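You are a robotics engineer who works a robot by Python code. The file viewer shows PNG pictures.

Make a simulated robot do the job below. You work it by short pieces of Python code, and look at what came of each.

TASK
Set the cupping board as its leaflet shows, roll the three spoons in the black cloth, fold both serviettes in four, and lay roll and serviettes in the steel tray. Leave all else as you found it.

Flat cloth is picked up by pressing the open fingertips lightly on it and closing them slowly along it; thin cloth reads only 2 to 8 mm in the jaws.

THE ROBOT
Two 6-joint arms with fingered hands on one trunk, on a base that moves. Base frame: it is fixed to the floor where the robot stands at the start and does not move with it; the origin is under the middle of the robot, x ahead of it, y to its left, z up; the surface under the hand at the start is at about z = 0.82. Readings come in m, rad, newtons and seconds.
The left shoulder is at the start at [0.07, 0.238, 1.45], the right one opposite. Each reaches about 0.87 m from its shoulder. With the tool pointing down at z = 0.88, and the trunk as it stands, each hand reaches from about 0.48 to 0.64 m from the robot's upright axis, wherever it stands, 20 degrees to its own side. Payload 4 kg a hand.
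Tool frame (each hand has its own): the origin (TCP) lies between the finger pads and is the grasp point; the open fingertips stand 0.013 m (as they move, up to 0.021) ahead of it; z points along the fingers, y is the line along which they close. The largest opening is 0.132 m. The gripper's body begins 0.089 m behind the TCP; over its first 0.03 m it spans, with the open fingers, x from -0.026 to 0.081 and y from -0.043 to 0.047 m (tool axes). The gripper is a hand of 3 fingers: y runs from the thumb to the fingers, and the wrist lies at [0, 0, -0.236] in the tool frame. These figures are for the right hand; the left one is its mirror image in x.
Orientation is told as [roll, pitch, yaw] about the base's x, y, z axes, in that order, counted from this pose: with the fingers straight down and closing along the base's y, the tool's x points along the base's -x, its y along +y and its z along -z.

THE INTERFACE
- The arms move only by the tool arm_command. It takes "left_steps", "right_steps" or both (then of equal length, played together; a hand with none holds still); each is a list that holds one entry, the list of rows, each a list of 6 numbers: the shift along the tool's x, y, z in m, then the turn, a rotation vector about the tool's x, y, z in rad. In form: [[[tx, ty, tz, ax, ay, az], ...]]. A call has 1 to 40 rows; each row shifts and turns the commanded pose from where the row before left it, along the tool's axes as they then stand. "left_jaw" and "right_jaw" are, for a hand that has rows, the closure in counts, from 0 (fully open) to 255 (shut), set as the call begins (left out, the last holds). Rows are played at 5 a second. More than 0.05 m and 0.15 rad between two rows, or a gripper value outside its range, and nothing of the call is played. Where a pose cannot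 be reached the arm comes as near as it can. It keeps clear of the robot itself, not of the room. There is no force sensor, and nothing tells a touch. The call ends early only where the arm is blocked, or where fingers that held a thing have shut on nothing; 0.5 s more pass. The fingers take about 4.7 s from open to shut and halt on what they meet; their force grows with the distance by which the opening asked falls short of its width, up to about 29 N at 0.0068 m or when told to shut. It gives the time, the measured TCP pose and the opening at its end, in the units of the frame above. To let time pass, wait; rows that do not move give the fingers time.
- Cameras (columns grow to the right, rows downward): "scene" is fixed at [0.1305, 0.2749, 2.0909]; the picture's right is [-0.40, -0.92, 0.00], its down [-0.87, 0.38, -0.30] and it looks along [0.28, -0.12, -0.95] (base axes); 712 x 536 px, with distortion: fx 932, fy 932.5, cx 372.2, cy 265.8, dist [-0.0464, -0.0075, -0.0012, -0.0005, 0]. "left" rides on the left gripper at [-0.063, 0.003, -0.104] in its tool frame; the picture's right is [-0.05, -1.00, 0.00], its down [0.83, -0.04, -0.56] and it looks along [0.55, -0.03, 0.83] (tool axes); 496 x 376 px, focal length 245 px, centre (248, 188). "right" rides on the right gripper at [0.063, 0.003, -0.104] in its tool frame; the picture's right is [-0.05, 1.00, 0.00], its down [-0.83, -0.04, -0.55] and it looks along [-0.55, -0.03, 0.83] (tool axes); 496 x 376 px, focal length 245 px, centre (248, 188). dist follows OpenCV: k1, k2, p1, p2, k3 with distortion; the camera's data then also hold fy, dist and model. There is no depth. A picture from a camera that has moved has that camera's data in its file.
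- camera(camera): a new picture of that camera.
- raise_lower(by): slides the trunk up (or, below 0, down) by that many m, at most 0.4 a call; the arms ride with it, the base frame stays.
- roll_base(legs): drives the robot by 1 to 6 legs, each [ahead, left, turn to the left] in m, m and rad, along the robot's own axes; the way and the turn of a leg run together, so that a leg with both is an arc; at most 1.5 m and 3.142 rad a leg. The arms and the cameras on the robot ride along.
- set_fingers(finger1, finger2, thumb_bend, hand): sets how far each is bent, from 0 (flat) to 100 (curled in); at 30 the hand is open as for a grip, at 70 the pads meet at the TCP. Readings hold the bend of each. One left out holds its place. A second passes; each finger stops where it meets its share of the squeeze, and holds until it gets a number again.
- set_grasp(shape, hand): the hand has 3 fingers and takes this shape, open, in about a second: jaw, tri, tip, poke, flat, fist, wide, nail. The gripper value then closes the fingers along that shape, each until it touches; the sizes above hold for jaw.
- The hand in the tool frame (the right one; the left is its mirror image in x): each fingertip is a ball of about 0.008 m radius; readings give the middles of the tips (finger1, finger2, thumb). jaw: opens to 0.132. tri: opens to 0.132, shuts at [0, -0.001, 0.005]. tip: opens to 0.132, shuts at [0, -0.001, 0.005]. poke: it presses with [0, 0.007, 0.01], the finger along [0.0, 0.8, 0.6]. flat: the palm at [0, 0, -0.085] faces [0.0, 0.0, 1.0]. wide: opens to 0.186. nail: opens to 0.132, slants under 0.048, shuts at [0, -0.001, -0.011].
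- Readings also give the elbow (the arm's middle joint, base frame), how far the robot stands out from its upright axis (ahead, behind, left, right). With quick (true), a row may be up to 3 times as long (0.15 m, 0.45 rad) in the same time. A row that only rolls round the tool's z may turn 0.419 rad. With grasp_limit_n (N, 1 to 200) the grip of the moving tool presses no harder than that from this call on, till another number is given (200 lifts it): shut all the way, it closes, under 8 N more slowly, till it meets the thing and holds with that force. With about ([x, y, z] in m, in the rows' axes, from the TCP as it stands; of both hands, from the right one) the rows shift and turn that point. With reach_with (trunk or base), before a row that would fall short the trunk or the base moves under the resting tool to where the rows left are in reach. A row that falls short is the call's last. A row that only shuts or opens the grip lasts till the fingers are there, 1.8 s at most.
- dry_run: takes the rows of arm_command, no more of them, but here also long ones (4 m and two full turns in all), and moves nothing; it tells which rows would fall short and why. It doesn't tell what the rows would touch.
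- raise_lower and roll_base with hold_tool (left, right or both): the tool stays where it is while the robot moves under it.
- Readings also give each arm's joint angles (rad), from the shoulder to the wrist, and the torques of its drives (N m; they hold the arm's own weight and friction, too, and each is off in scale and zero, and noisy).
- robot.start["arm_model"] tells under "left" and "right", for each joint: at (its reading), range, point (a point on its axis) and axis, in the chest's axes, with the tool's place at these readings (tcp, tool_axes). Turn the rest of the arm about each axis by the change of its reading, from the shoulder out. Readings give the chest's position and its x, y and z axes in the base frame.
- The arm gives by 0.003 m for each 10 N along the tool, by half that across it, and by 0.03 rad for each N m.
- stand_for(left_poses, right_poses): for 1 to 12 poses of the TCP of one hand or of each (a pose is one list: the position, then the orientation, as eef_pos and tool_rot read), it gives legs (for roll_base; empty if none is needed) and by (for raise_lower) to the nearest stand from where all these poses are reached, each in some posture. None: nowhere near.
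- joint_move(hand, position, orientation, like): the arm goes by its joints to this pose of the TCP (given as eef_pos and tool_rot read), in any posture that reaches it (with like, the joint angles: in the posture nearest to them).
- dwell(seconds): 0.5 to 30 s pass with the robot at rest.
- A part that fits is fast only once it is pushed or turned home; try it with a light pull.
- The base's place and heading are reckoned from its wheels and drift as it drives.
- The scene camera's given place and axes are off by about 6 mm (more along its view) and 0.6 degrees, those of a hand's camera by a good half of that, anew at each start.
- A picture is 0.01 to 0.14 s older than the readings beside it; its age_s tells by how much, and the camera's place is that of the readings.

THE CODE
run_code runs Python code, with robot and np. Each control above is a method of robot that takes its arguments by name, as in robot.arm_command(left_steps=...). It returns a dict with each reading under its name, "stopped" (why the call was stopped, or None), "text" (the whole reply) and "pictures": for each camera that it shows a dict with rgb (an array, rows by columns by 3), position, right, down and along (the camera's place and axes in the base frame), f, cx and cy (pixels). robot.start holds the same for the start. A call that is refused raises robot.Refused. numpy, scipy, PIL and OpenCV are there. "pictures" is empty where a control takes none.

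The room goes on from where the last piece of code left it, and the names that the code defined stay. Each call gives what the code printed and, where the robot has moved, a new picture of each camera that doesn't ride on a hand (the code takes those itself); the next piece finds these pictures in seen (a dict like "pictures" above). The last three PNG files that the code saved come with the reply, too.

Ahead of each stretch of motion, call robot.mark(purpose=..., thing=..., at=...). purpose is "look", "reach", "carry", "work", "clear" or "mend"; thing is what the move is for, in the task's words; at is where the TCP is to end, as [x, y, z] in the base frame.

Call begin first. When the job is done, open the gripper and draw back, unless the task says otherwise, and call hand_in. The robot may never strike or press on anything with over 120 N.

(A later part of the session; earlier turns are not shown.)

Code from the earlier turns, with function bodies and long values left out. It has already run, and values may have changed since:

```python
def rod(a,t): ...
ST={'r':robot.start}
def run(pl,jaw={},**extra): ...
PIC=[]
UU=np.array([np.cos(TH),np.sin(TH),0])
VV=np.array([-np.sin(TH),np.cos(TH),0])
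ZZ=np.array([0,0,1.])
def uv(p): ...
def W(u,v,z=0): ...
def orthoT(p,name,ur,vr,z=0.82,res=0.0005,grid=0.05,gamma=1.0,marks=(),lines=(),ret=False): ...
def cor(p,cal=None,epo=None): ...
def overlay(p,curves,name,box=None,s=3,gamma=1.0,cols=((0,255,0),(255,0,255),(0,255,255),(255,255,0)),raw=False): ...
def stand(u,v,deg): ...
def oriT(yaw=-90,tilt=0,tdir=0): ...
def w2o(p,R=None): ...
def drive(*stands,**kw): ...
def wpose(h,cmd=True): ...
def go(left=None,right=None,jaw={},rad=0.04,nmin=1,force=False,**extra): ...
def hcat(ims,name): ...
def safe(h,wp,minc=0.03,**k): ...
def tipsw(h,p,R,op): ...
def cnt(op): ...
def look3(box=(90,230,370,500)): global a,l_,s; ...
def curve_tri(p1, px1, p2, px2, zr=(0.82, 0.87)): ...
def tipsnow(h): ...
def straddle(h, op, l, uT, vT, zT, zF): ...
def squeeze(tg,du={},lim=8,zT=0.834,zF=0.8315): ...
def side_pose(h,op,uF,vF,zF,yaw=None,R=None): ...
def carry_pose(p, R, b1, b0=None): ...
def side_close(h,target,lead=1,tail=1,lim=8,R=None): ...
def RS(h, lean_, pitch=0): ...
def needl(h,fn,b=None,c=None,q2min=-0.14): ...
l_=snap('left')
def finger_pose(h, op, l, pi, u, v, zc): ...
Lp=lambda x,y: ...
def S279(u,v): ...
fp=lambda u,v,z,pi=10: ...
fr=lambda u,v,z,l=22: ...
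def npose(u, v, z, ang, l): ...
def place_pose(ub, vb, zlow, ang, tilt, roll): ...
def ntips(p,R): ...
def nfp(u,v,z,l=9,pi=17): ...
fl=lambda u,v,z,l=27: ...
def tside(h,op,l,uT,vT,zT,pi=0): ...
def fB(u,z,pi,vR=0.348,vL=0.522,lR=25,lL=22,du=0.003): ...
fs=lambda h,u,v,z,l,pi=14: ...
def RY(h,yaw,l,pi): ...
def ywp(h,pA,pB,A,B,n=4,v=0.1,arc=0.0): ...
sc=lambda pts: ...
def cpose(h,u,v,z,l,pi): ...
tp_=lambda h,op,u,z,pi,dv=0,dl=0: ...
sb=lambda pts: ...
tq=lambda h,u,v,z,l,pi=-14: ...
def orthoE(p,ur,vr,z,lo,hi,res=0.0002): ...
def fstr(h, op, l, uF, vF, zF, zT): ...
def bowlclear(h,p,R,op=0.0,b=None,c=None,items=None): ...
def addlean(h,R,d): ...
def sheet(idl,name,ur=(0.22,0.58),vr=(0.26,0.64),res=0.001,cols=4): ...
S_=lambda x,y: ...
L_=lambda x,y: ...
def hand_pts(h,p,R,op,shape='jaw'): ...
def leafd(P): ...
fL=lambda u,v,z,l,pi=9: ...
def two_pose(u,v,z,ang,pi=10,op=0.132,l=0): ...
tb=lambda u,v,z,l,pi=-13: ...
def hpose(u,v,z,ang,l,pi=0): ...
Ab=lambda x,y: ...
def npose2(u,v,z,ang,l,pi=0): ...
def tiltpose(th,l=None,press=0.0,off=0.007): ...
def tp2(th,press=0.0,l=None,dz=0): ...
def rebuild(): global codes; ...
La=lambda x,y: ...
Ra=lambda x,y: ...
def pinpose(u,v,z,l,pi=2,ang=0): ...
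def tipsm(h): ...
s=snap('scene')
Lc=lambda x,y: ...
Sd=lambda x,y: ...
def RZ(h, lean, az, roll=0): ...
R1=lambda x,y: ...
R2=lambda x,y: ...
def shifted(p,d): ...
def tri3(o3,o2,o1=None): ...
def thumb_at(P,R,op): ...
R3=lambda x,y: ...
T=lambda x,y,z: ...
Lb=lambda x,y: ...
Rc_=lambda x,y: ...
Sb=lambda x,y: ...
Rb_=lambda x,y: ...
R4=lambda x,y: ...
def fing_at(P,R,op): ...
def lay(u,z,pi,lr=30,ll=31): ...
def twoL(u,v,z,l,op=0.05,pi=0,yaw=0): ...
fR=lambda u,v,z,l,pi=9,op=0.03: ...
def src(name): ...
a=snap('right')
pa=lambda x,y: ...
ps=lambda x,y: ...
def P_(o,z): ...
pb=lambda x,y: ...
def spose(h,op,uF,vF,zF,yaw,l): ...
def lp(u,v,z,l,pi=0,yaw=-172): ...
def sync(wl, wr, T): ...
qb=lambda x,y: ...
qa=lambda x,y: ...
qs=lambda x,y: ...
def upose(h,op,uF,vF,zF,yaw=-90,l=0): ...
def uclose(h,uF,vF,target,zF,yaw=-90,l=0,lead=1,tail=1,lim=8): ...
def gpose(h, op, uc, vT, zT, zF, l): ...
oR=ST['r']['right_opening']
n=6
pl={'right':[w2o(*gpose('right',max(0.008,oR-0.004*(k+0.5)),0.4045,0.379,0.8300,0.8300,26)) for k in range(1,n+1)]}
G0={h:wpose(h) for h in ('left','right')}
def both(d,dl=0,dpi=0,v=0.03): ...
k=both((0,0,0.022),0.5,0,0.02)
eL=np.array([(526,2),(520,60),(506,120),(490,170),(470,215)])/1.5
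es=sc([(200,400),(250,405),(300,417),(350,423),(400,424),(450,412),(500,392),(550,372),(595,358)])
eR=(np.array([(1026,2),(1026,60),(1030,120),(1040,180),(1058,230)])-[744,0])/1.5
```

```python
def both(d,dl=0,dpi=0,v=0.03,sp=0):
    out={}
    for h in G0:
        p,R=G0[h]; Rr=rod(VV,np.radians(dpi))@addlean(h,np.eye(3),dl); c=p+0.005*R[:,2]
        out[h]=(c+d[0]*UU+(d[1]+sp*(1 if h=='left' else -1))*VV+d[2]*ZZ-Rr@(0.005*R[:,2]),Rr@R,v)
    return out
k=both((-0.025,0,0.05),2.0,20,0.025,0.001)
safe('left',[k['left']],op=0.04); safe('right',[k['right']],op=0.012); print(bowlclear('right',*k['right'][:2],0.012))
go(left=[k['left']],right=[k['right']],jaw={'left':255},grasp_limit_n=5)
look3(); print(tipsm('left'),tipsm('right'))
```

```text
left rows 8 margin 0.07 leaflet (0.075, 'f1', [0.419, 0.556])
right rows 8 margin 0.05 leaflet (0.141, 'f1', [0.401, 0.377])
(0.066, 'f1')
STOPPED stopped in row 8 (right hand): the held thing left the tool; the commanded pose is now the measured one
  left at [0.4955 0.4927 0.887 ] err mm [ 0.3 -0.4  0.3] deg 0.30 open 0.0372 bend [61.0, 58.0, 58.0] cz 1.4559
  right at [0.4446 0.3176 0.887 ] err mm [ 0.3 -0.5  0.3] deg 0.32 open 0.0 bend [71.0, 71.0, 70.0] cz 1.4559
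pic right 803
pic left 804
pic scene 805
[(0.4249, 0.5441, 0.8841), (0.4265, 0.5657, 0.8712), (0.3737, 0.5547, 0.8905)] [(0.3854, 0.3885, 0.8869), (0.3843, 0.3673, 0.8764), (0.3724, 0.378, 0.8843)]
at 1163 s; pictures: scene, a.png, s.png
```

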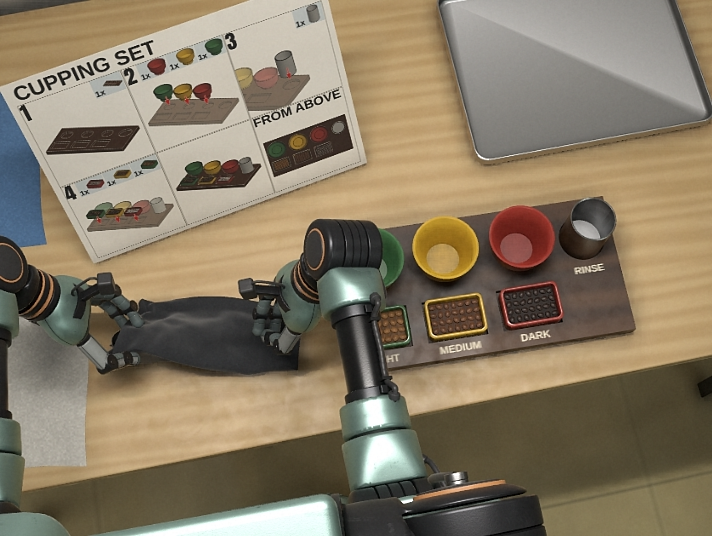

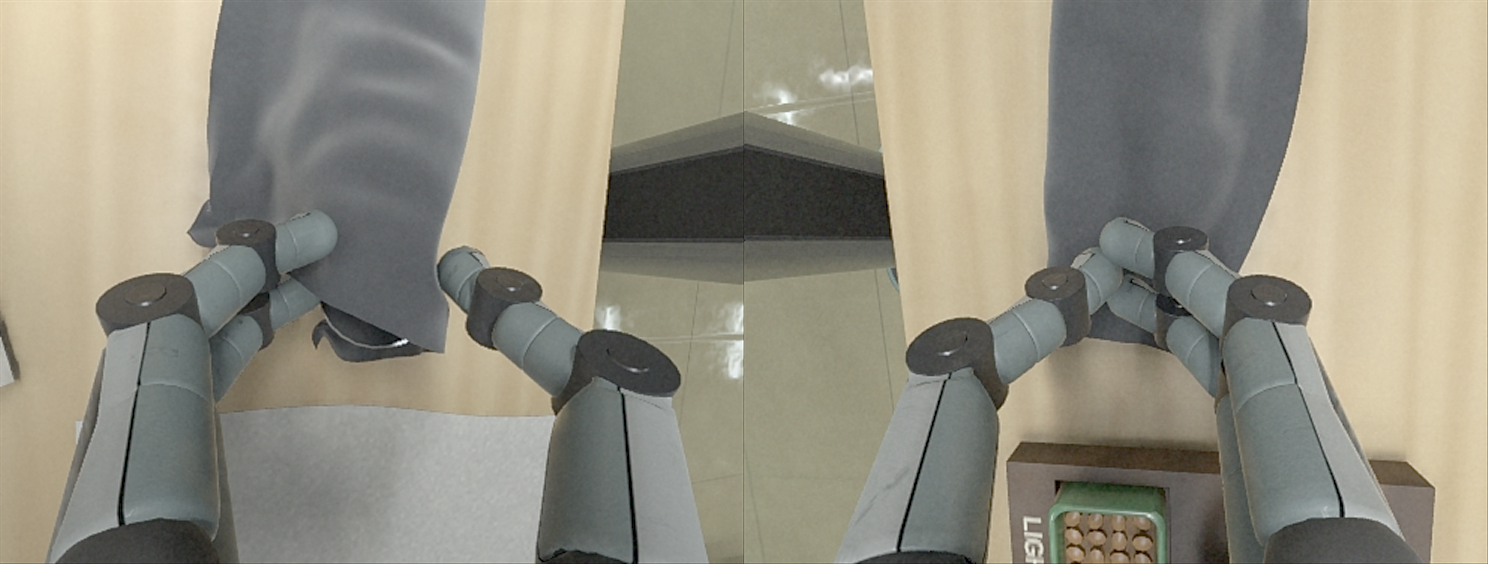

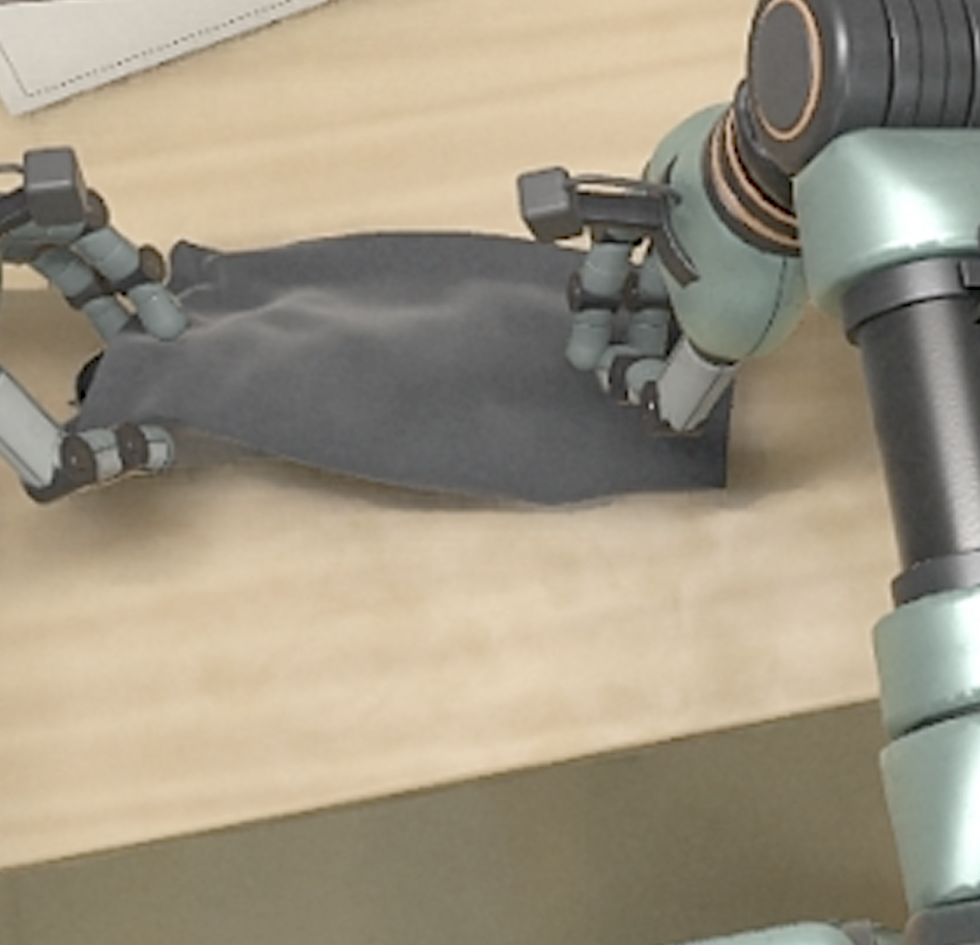

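```python
orthoT(cor(s),'s.png',(0.31,0.51),(0.30,0.62),z=0.83,res=0.00025,grid=0.01,gamma=0.42)
orthoT(cor(a),'a.png',(0.32,0.50),(0.31,0.49),z=0.83,res=0.0002,grid=0.01,gamma=0.42)
overlay(l_,[],'b.png',box=(110,0,340,260),s=4,gamma=0.42)
```

```text
at 1163 s; pictures: s.png, a.png, b.png
```

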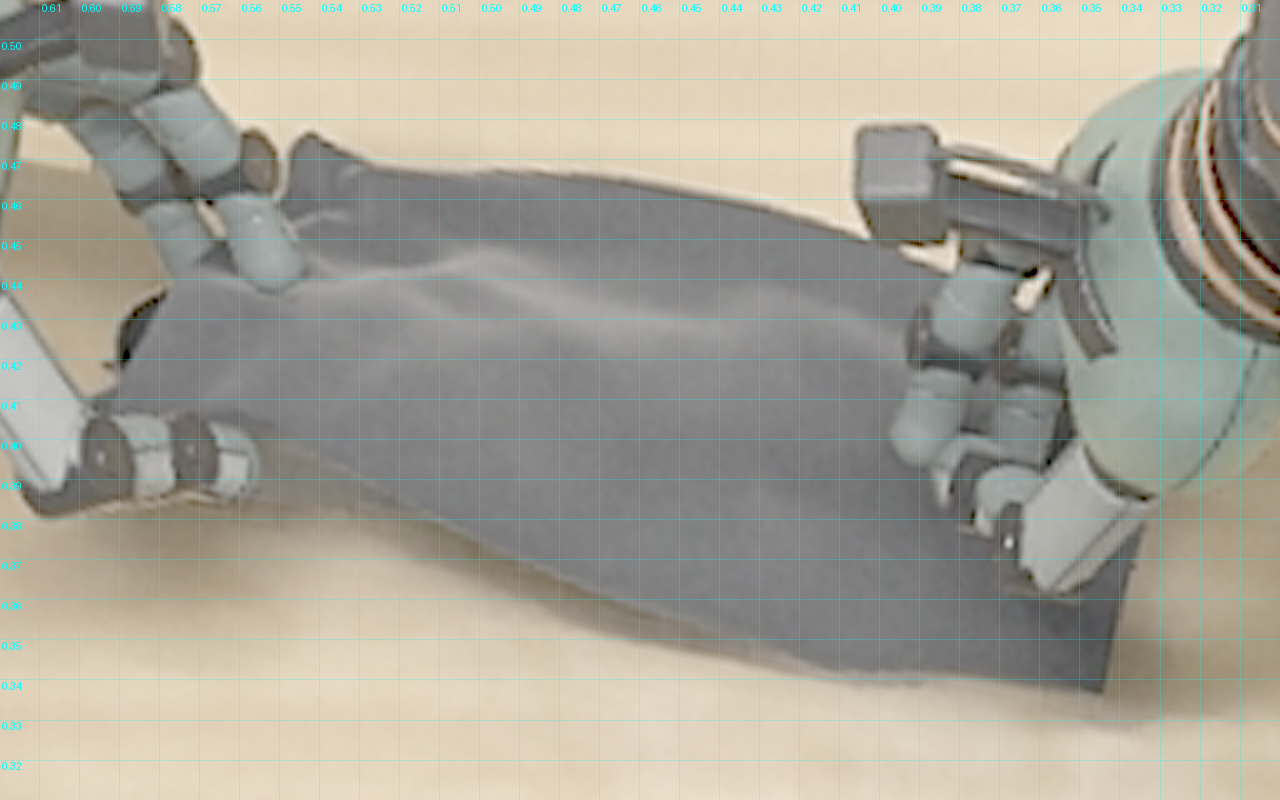

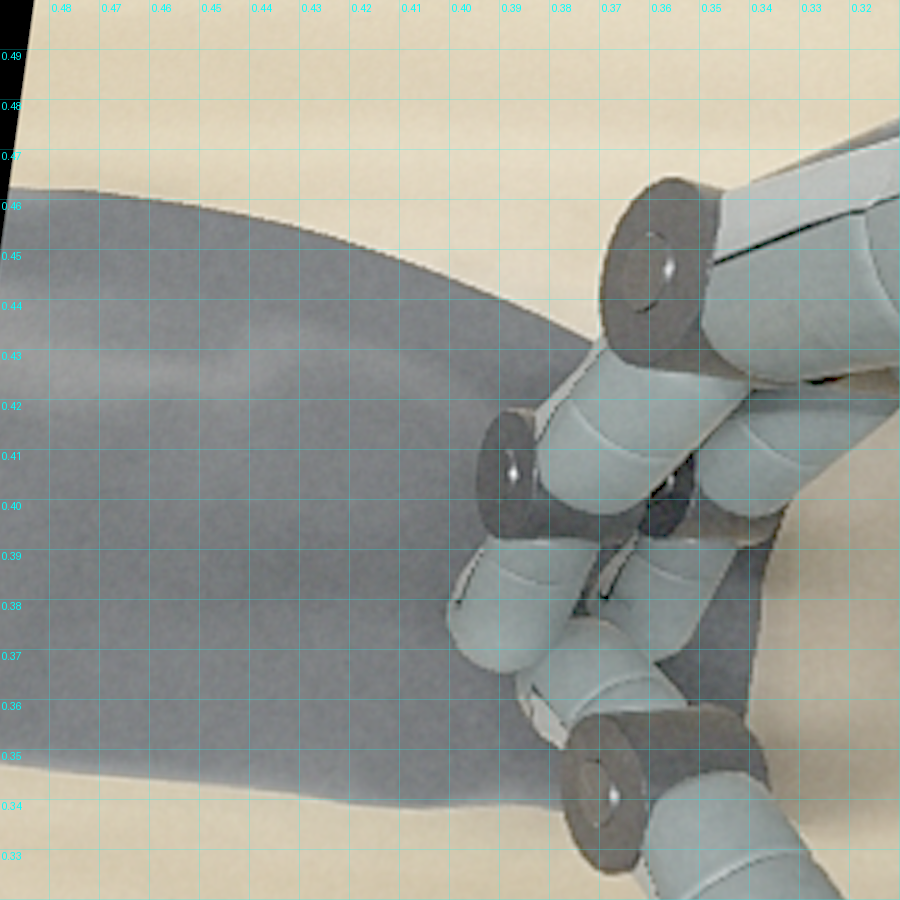

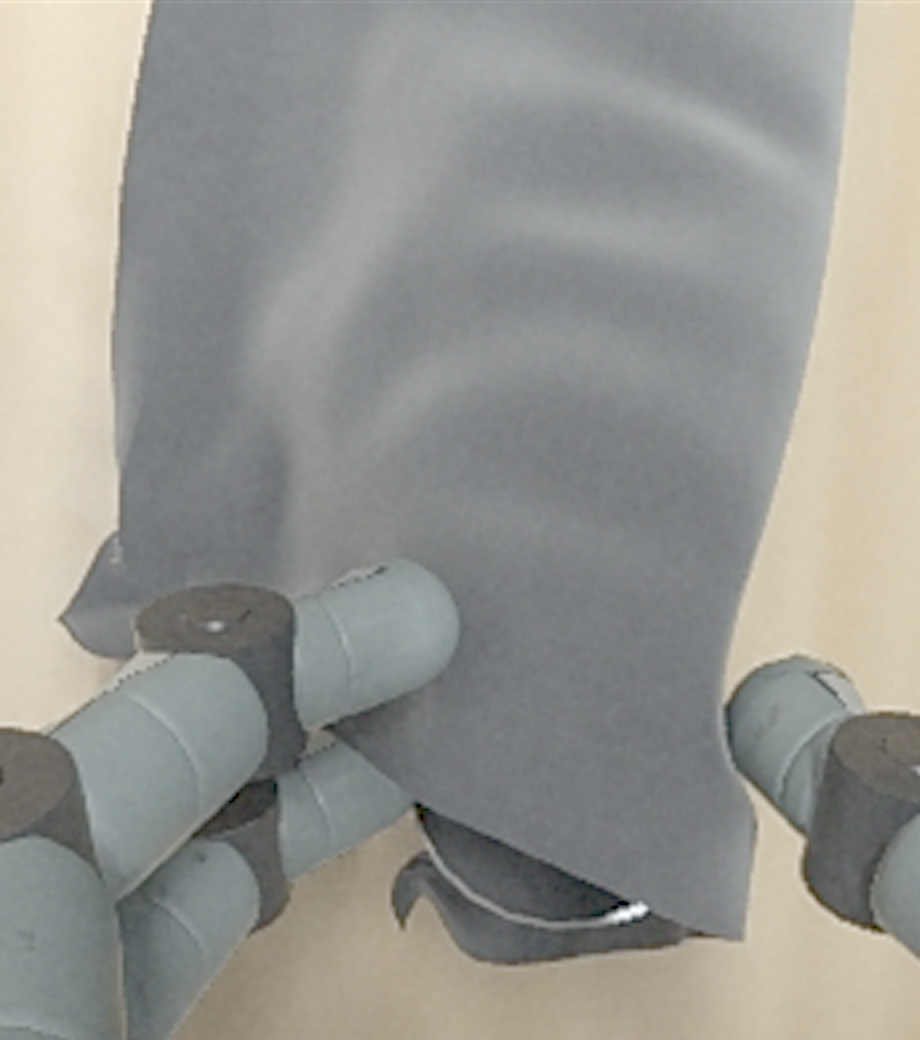

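```python
robot.mark(purpose='mend',thing='roll (slipped at the right end; draw the wrap snug)',at=[float(x) for x in w2o(fR(0.445,0.42,0.83,32)[0])])
k=both((-0.034,0,0.001),1.0,0,0.03,0.0)
print(needl('right',lambda l:fR(0.445,0.415,0.83,l),q2min=-0.135))
wr=[(*fR(0.455,0.385,0.885,30),0.05)]
go(left=[k['left']],right=wr,jaw={'right':cnt(0.03)},grasp_limit_n=5,nmin=8)
look3(); print(tipsm('left'),tipsm('right'))
orthoT(cor(s),'b.png',(0.31,0.51),(0.30,0.62),z=0.83,res=0.00025,grid=0.01,gamma=0.42)
```

```text
32.5
  left at [0.4854 0.4933 0.8388] err mm [ 0.7 -0.4  1. ] deg 0.26 open 0.0233 bend [66.0, 60.0, 63.0] cz 1.4559
  right at [0.5    0.3262 0.899 ] err mm [-0.4  0.3  0.2] deg 0.30 open 0.0284 bend [61.0, 61.0, 62.0] cz 1.4559
pic right 806
pic left 807
pic scene 808
[(0.407, 0.5422, 0.8407), (0.4183, 0.5639, 0.832), (0.3706, 0.5536, 0.8327)] [(0.456, 0.4067, 0.8972), (0.4549, 0.3849, 0.8844), (0.4089, 0.3956, 0.8984)]
at 1165 s; pictures: scene, a.png, s.png, b.png
```

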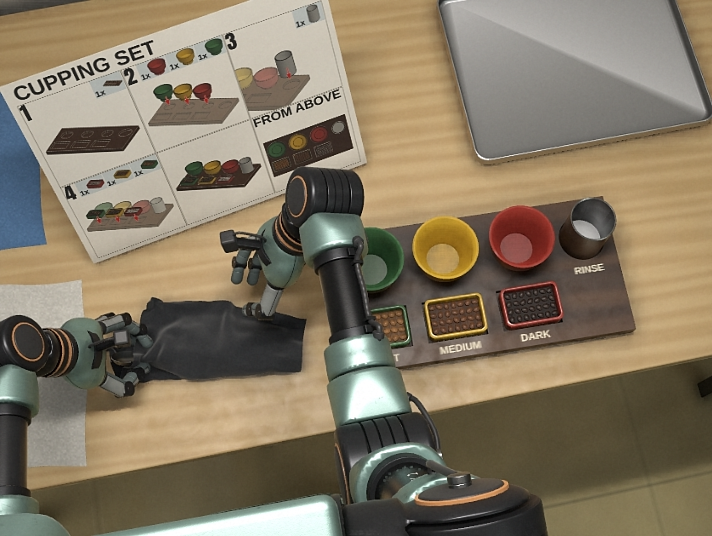

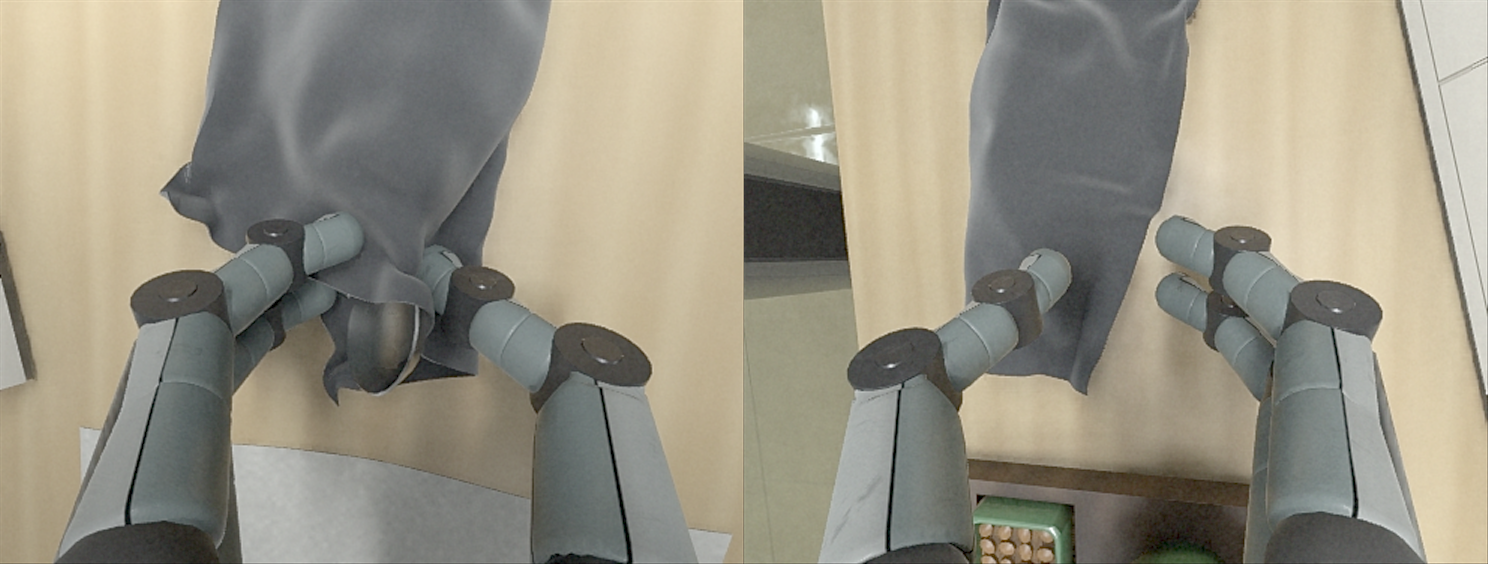

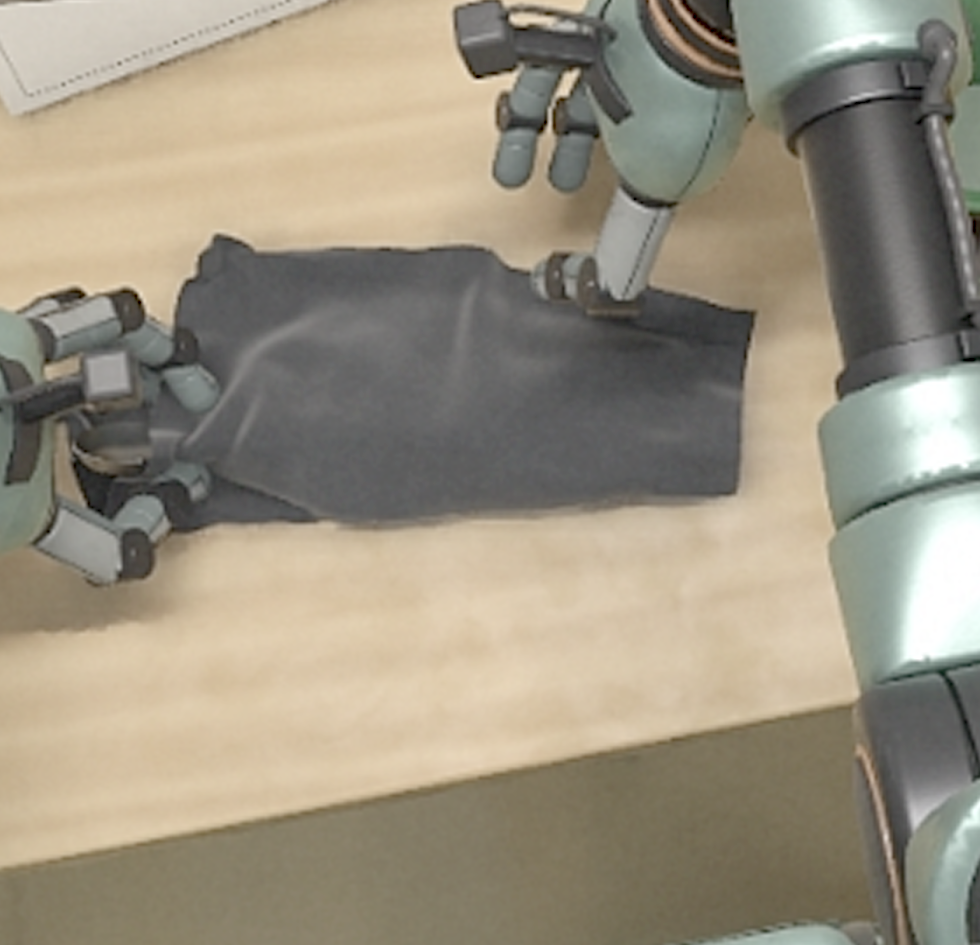

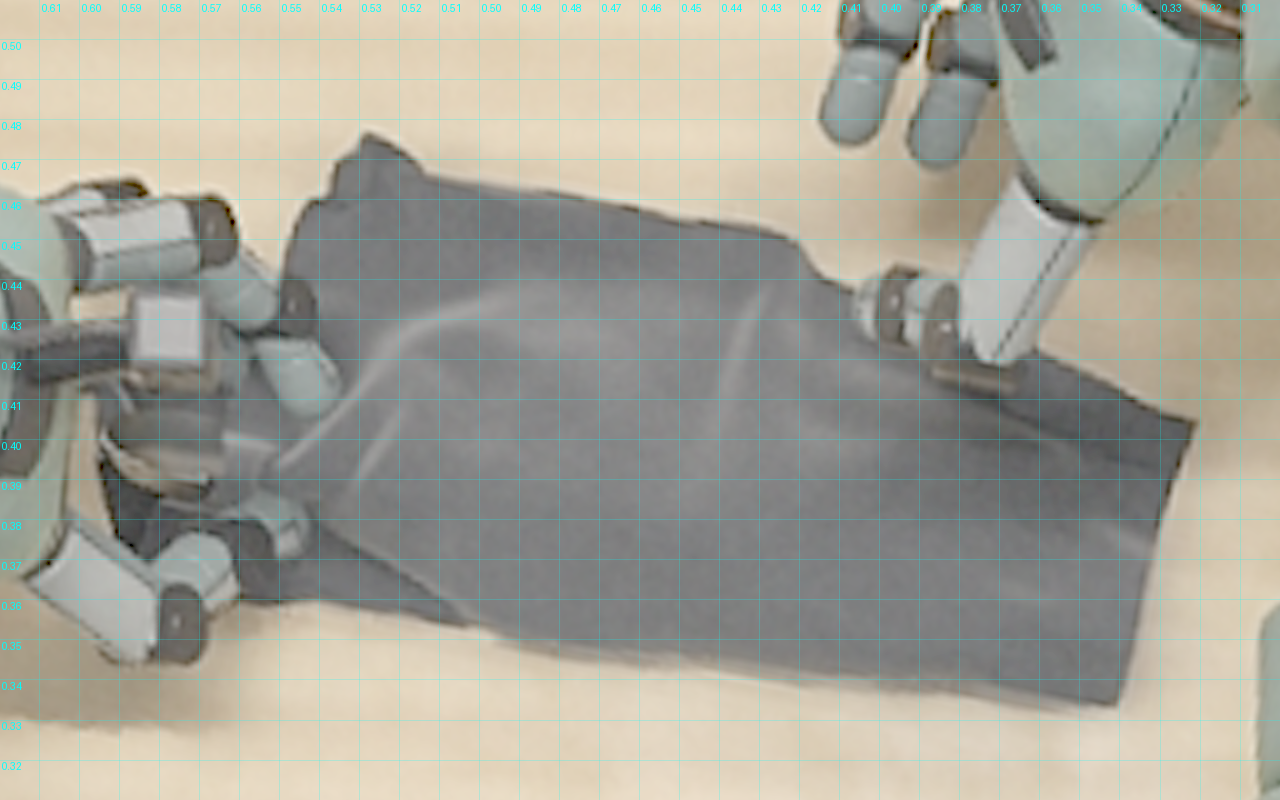

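```python
robot.mark(purpose='clear',thing='roll',at=[float(x) for x in w2o(W(0.42,0.56,0.90))])
p0,R0_=wpose('left')
run({'left':[w2o(p0+0.001*ZZ,R0_)]*7},{'left':cnt(0.055)},grasp_limit_n=8)
go(left=[(p0+0.03*ZZ+0.01*VV,R0_,0.06),(*cpose('left',0.44,0.565,0.895,26,0),0.08)],rad=0.01)
look3(); orthoT(cor(s),'b.png',(0.31,0.51),(0.30,0.62),z=0.83,res=0.00025,grid=0.01,gamma=0.42)
```

```text
left at [0.4851 0.494  0.8401] err mm [0.4 0.3 1.3] deg 0.17 open 0.0559 bend [54.0, 54.0, 53.0] cz 1.456
  left at [0.5358 0.4964 0.8993] err mm [0.9 0.  0.7] deg 0.22 open 0.0546 bend [54.0, 54.0, 53.0] cz 1.4559
pic right 809
pic left 810
pic scene 811
at 1169 s; pictures: scene, a.png, s.png, b.png
```

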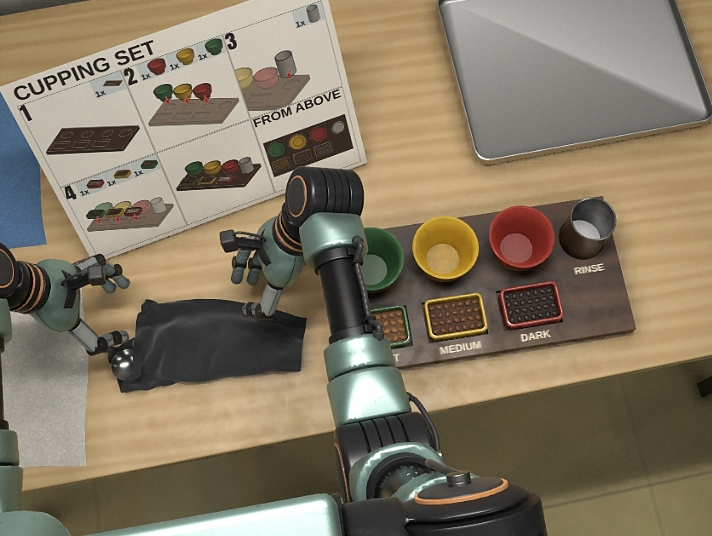

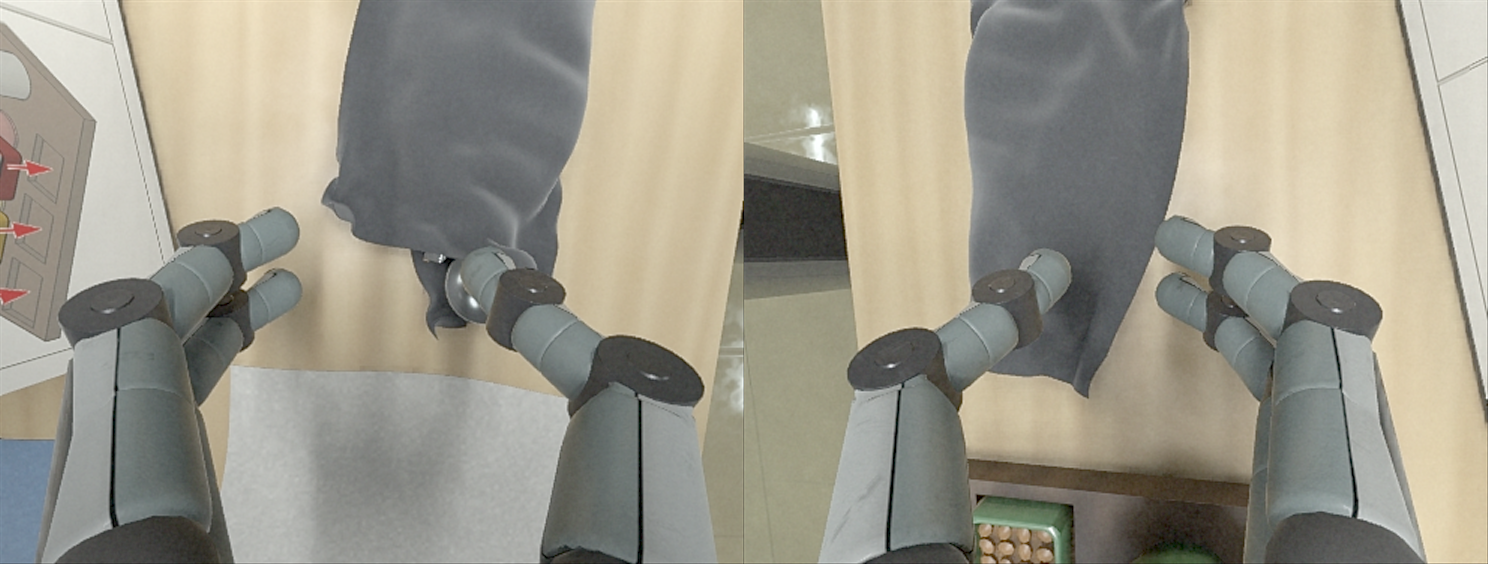

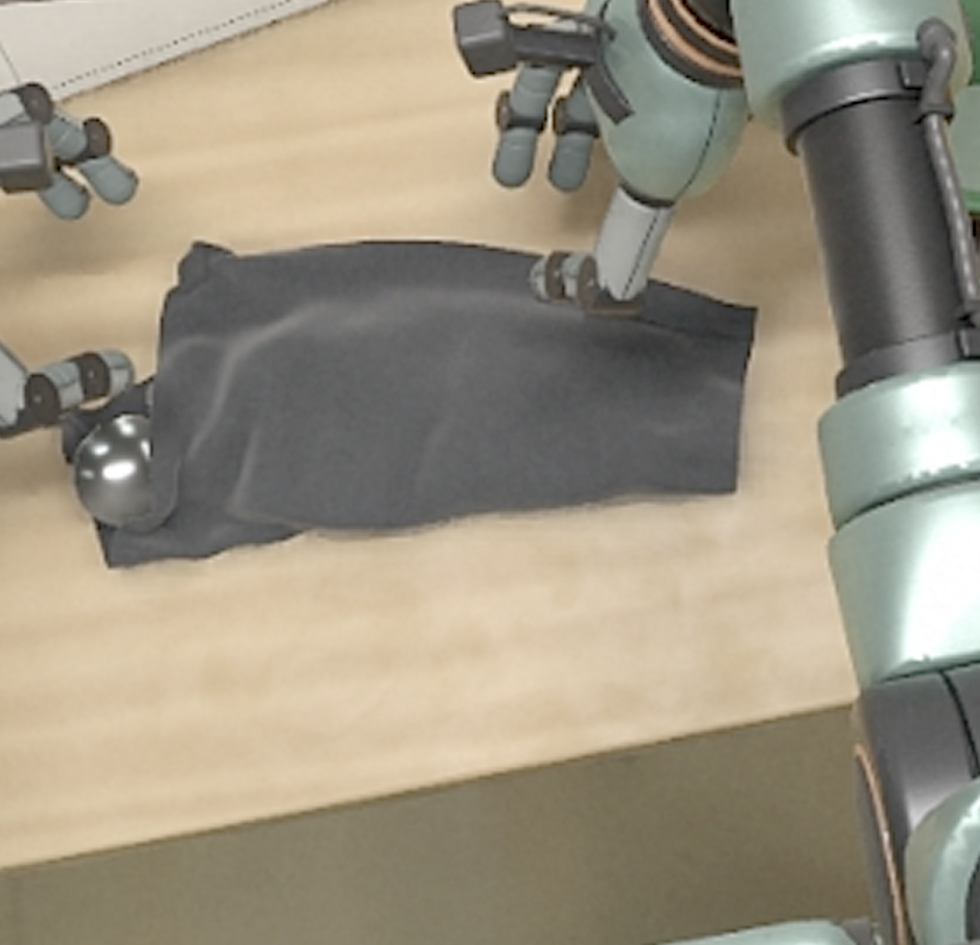

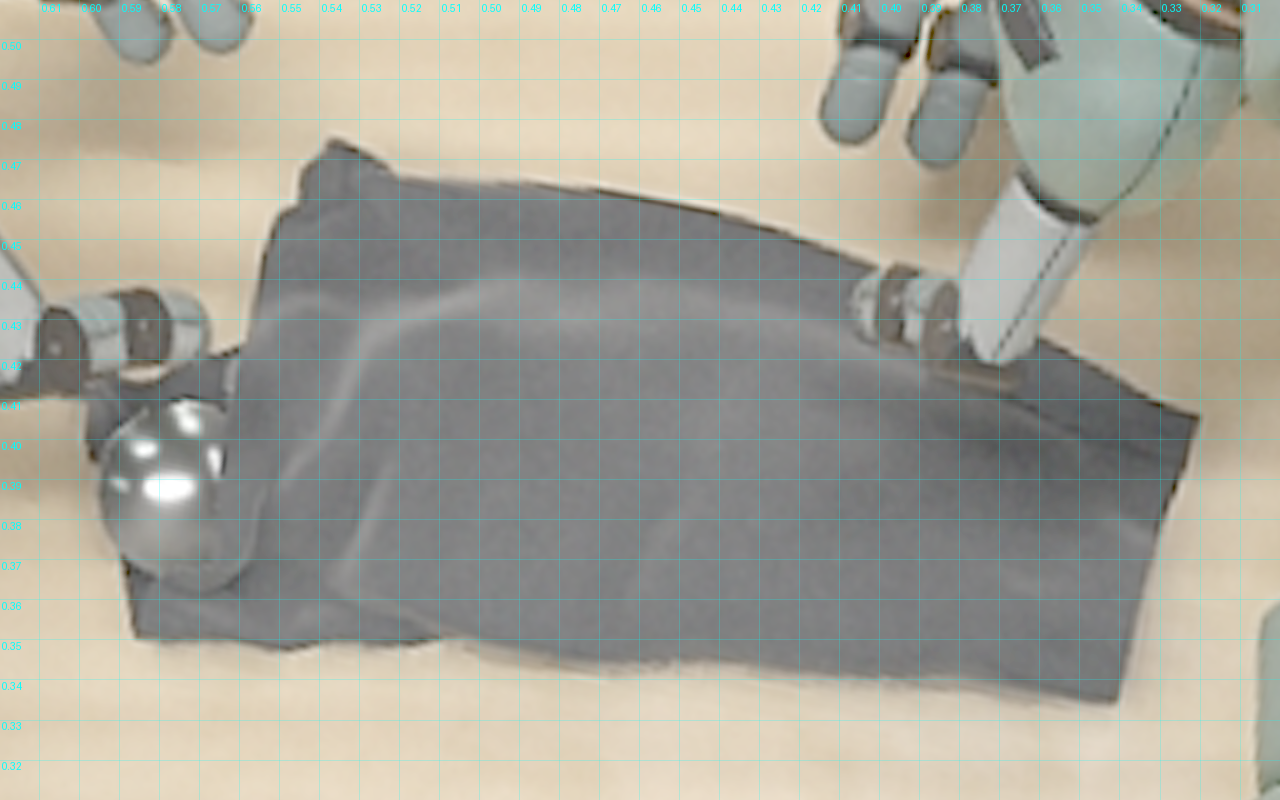

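```python
bL=stand(-0.02,0.345,0)
print(needl('left',lambda l:upose('left',0.028,0.49,0.528,0.8205,-98,l),b=bL,q2min=-0.15))
pr,Rr=wpose('right'); print(uv(pr),pr[2],bowlclear('right',pr-0.12*VV,Rr,0.03))
# right hand rides along: draw it toward me first so that it passes in front of the bowls
pR,RR_=cpose('right',0.31,0.40,0.93,36,0); print([bowlclear('right',pR-d*VV,RR_,0.03) for d in (0,0.06,0.12)])
robot.mark(purpose='mend',thing='black cloth (open the outer flap)',at=[float(x) for x in w2o(upose('left',0.028,0.49,0.528,0.8205,-98)[0])])
go(left=[(*upose('left',0.028,0.484,0.535,0.862,-98,24),0.05)],right=[(pR,RR_,0.12)],jaw={'left':cnt(0.028)})
drive(bL,hold_tool='left')
go(left=[(*upose('left',0.028,0.488,0.528,0.845,-98,0),0.03)])
look3(); print(tipsm('left')); orthoT(cor(l_),'b.png',(0.38,0.52),(0.46,0.60),z=0.823,res=0.00015,grid=0.01,gamma=0.42)
```

```text
0.0
[0.4339 0.3929] 0.8988009387093814 (-0.017, 'f1')
[(0.123, 'f1'), (0.086, 'f1'), (0.065, 'f1')]
  left at [0.5527 0.4662 0.8736] err mm [0.3 0.  0.3] deg 0.33 open 0.0275 bend [62.0, 61.0, 62.0] cz 1.4559
  right at [0.3788 0.3509 0.934 ] err mm [-0.2  0.1  0.8] deg 0.40 open 0.0284 bend [61.0, 61.0, 62.0] cz 1.4559
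legs [[ 0.001 -0.121  0.001]] stopped None now [-0.0191  0.3412] deg 0.0 ep 36 t 1174.0
  left at [0.5549 0.4567 0.8582] err mm [-0.  -0.2  0.2] deg 0.15 open 0.0275 bend [62.0, 61.0, 62.0] cz 1.4559
pic right 812
pic left 813
pic scene 814
[(0.4867, 0.5164, 0.8533), (0.4887, 0.5393, 0.8525), (0.4434, 0.5343, 0.8547)]
at 1176 s; pictures: scene, a.png, s.png, b.png
```

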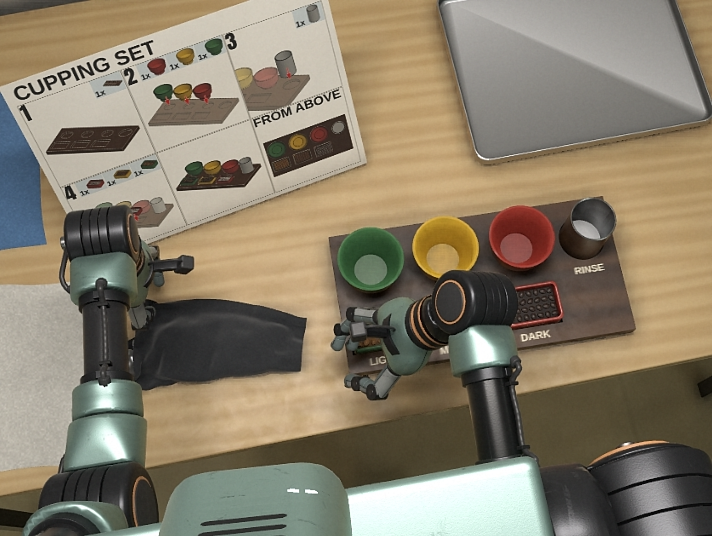

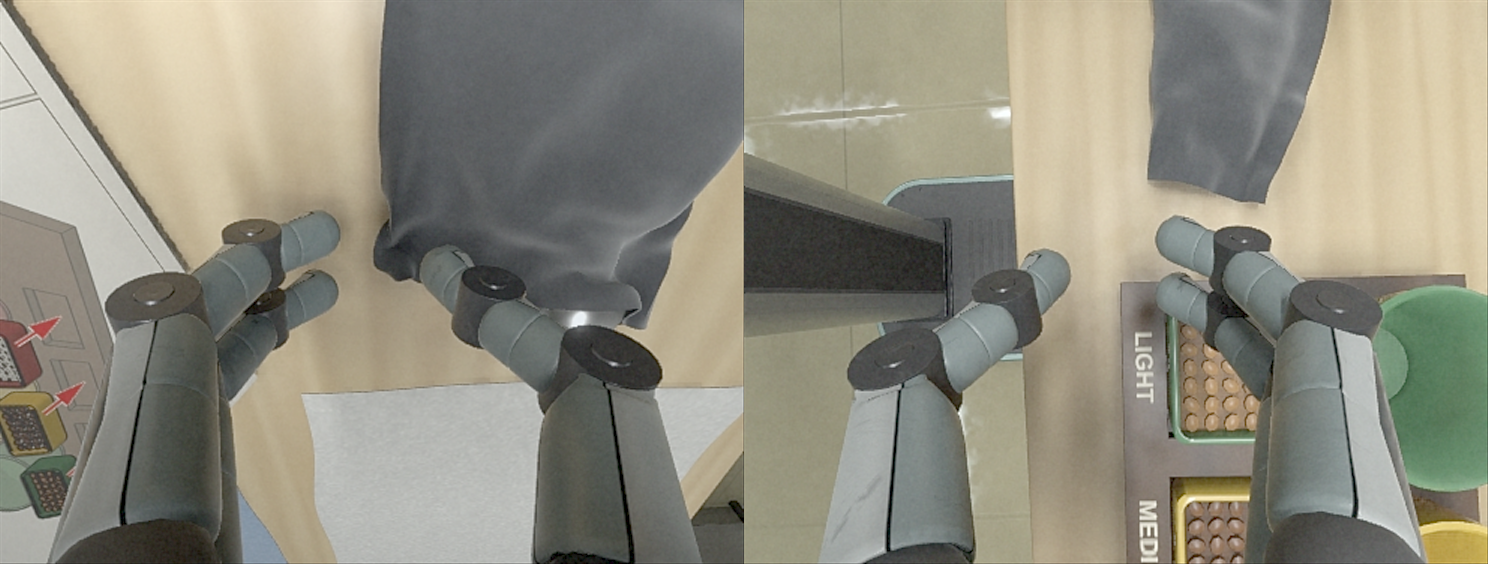

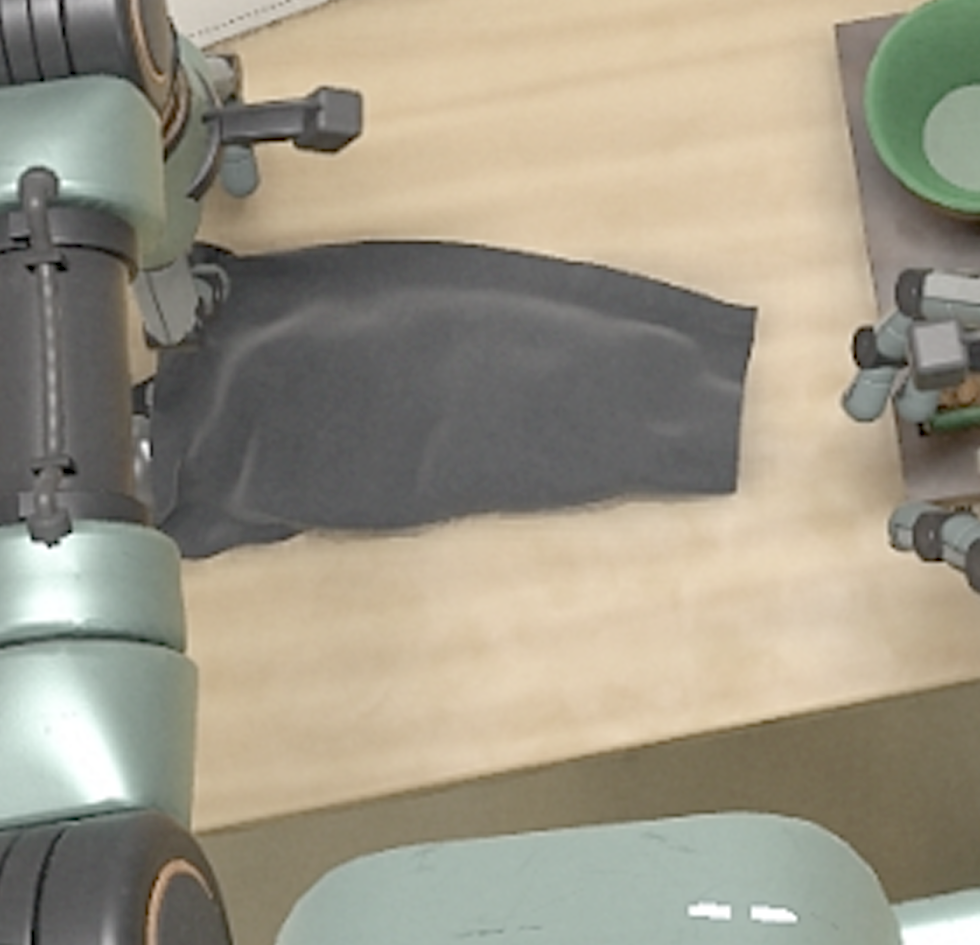

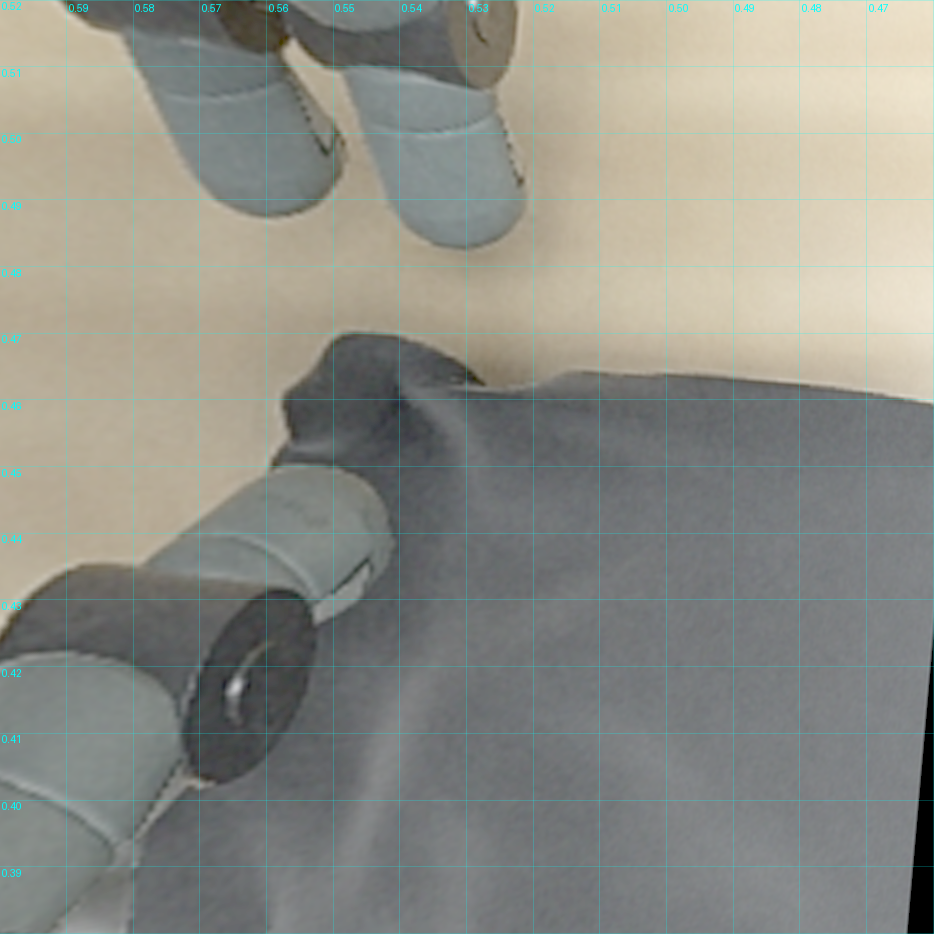

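```python
def tpose(h,op,uT,vT,zF,yaw=-90,l=0):
    # as upose, but the thumb's centre is given; zF = height of the fingertips' undersides
    sg=1 if h=='right' else -1; R=oriT(yaw,l,90*sg); T=tipsw(h,np.zeros(3),R,op)
    p=W(uT,vT,0)-T[2]; p[2]=zF+0.008-(T[0,2]+T[1,2])/2; return p,R
def tclose(h,uT,vT,target,zF,yaw=-90,l=0,lead=1,tail=1,lim=8):
    o0=ST['r'][h+'_opening']; n=int(np.ceil((o0-target)/0.0056))+tail
    pl={h:[w2o(*tpose(h,max(target,o0-0.0056*(k+lead)),uT,vT,zF,yaw,l)) for k in range(1,n+1)]}
    return run(pl,{h:cnt(target) if target>0 else 255},grasp_limit_n=lim)
go(left=[(*tpose('left',0.0275,0.438,0.540,0.830,-96),0.04),(*tpose('left',0.0275,0.438,0.540,0.8201,-96),0.02)],rad=0.003,grasp_limit_n=8)
print(tipsm('left'))
tclose('left',0.438,0.540,0.014,0.8198,-96)
look3(); print(tipsm('left'))
```

```text
left at [0.5502 0.4636 0.835 ] err mm [-0.3 -0.7  1.9] deg 0.16 open 0.0275 bend [62.0, 62.0, 62.0] cz 1.456
[(0.4802, 0.5224, 0.8304), (0.4826, 0.546, 0.8292), (0.4375, 0.5396, 0.8315)]
  left at [0.5441 0.4658 0.8327] err mm [ 0.1 -0.3 -0.1] deg 0.21 open 0.0128 bend [70.0, 70.0, 67.0] cz 1.4559
pic right 815
pic left 816
pic scene 817
[(0.4632, 0.5249, 0.8301), (0.4662, 0.5492, 0.8294), (0.4451, 0.5388, 0.8312)]
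at 1178 s; pictures: scene, a.png, s.png
```

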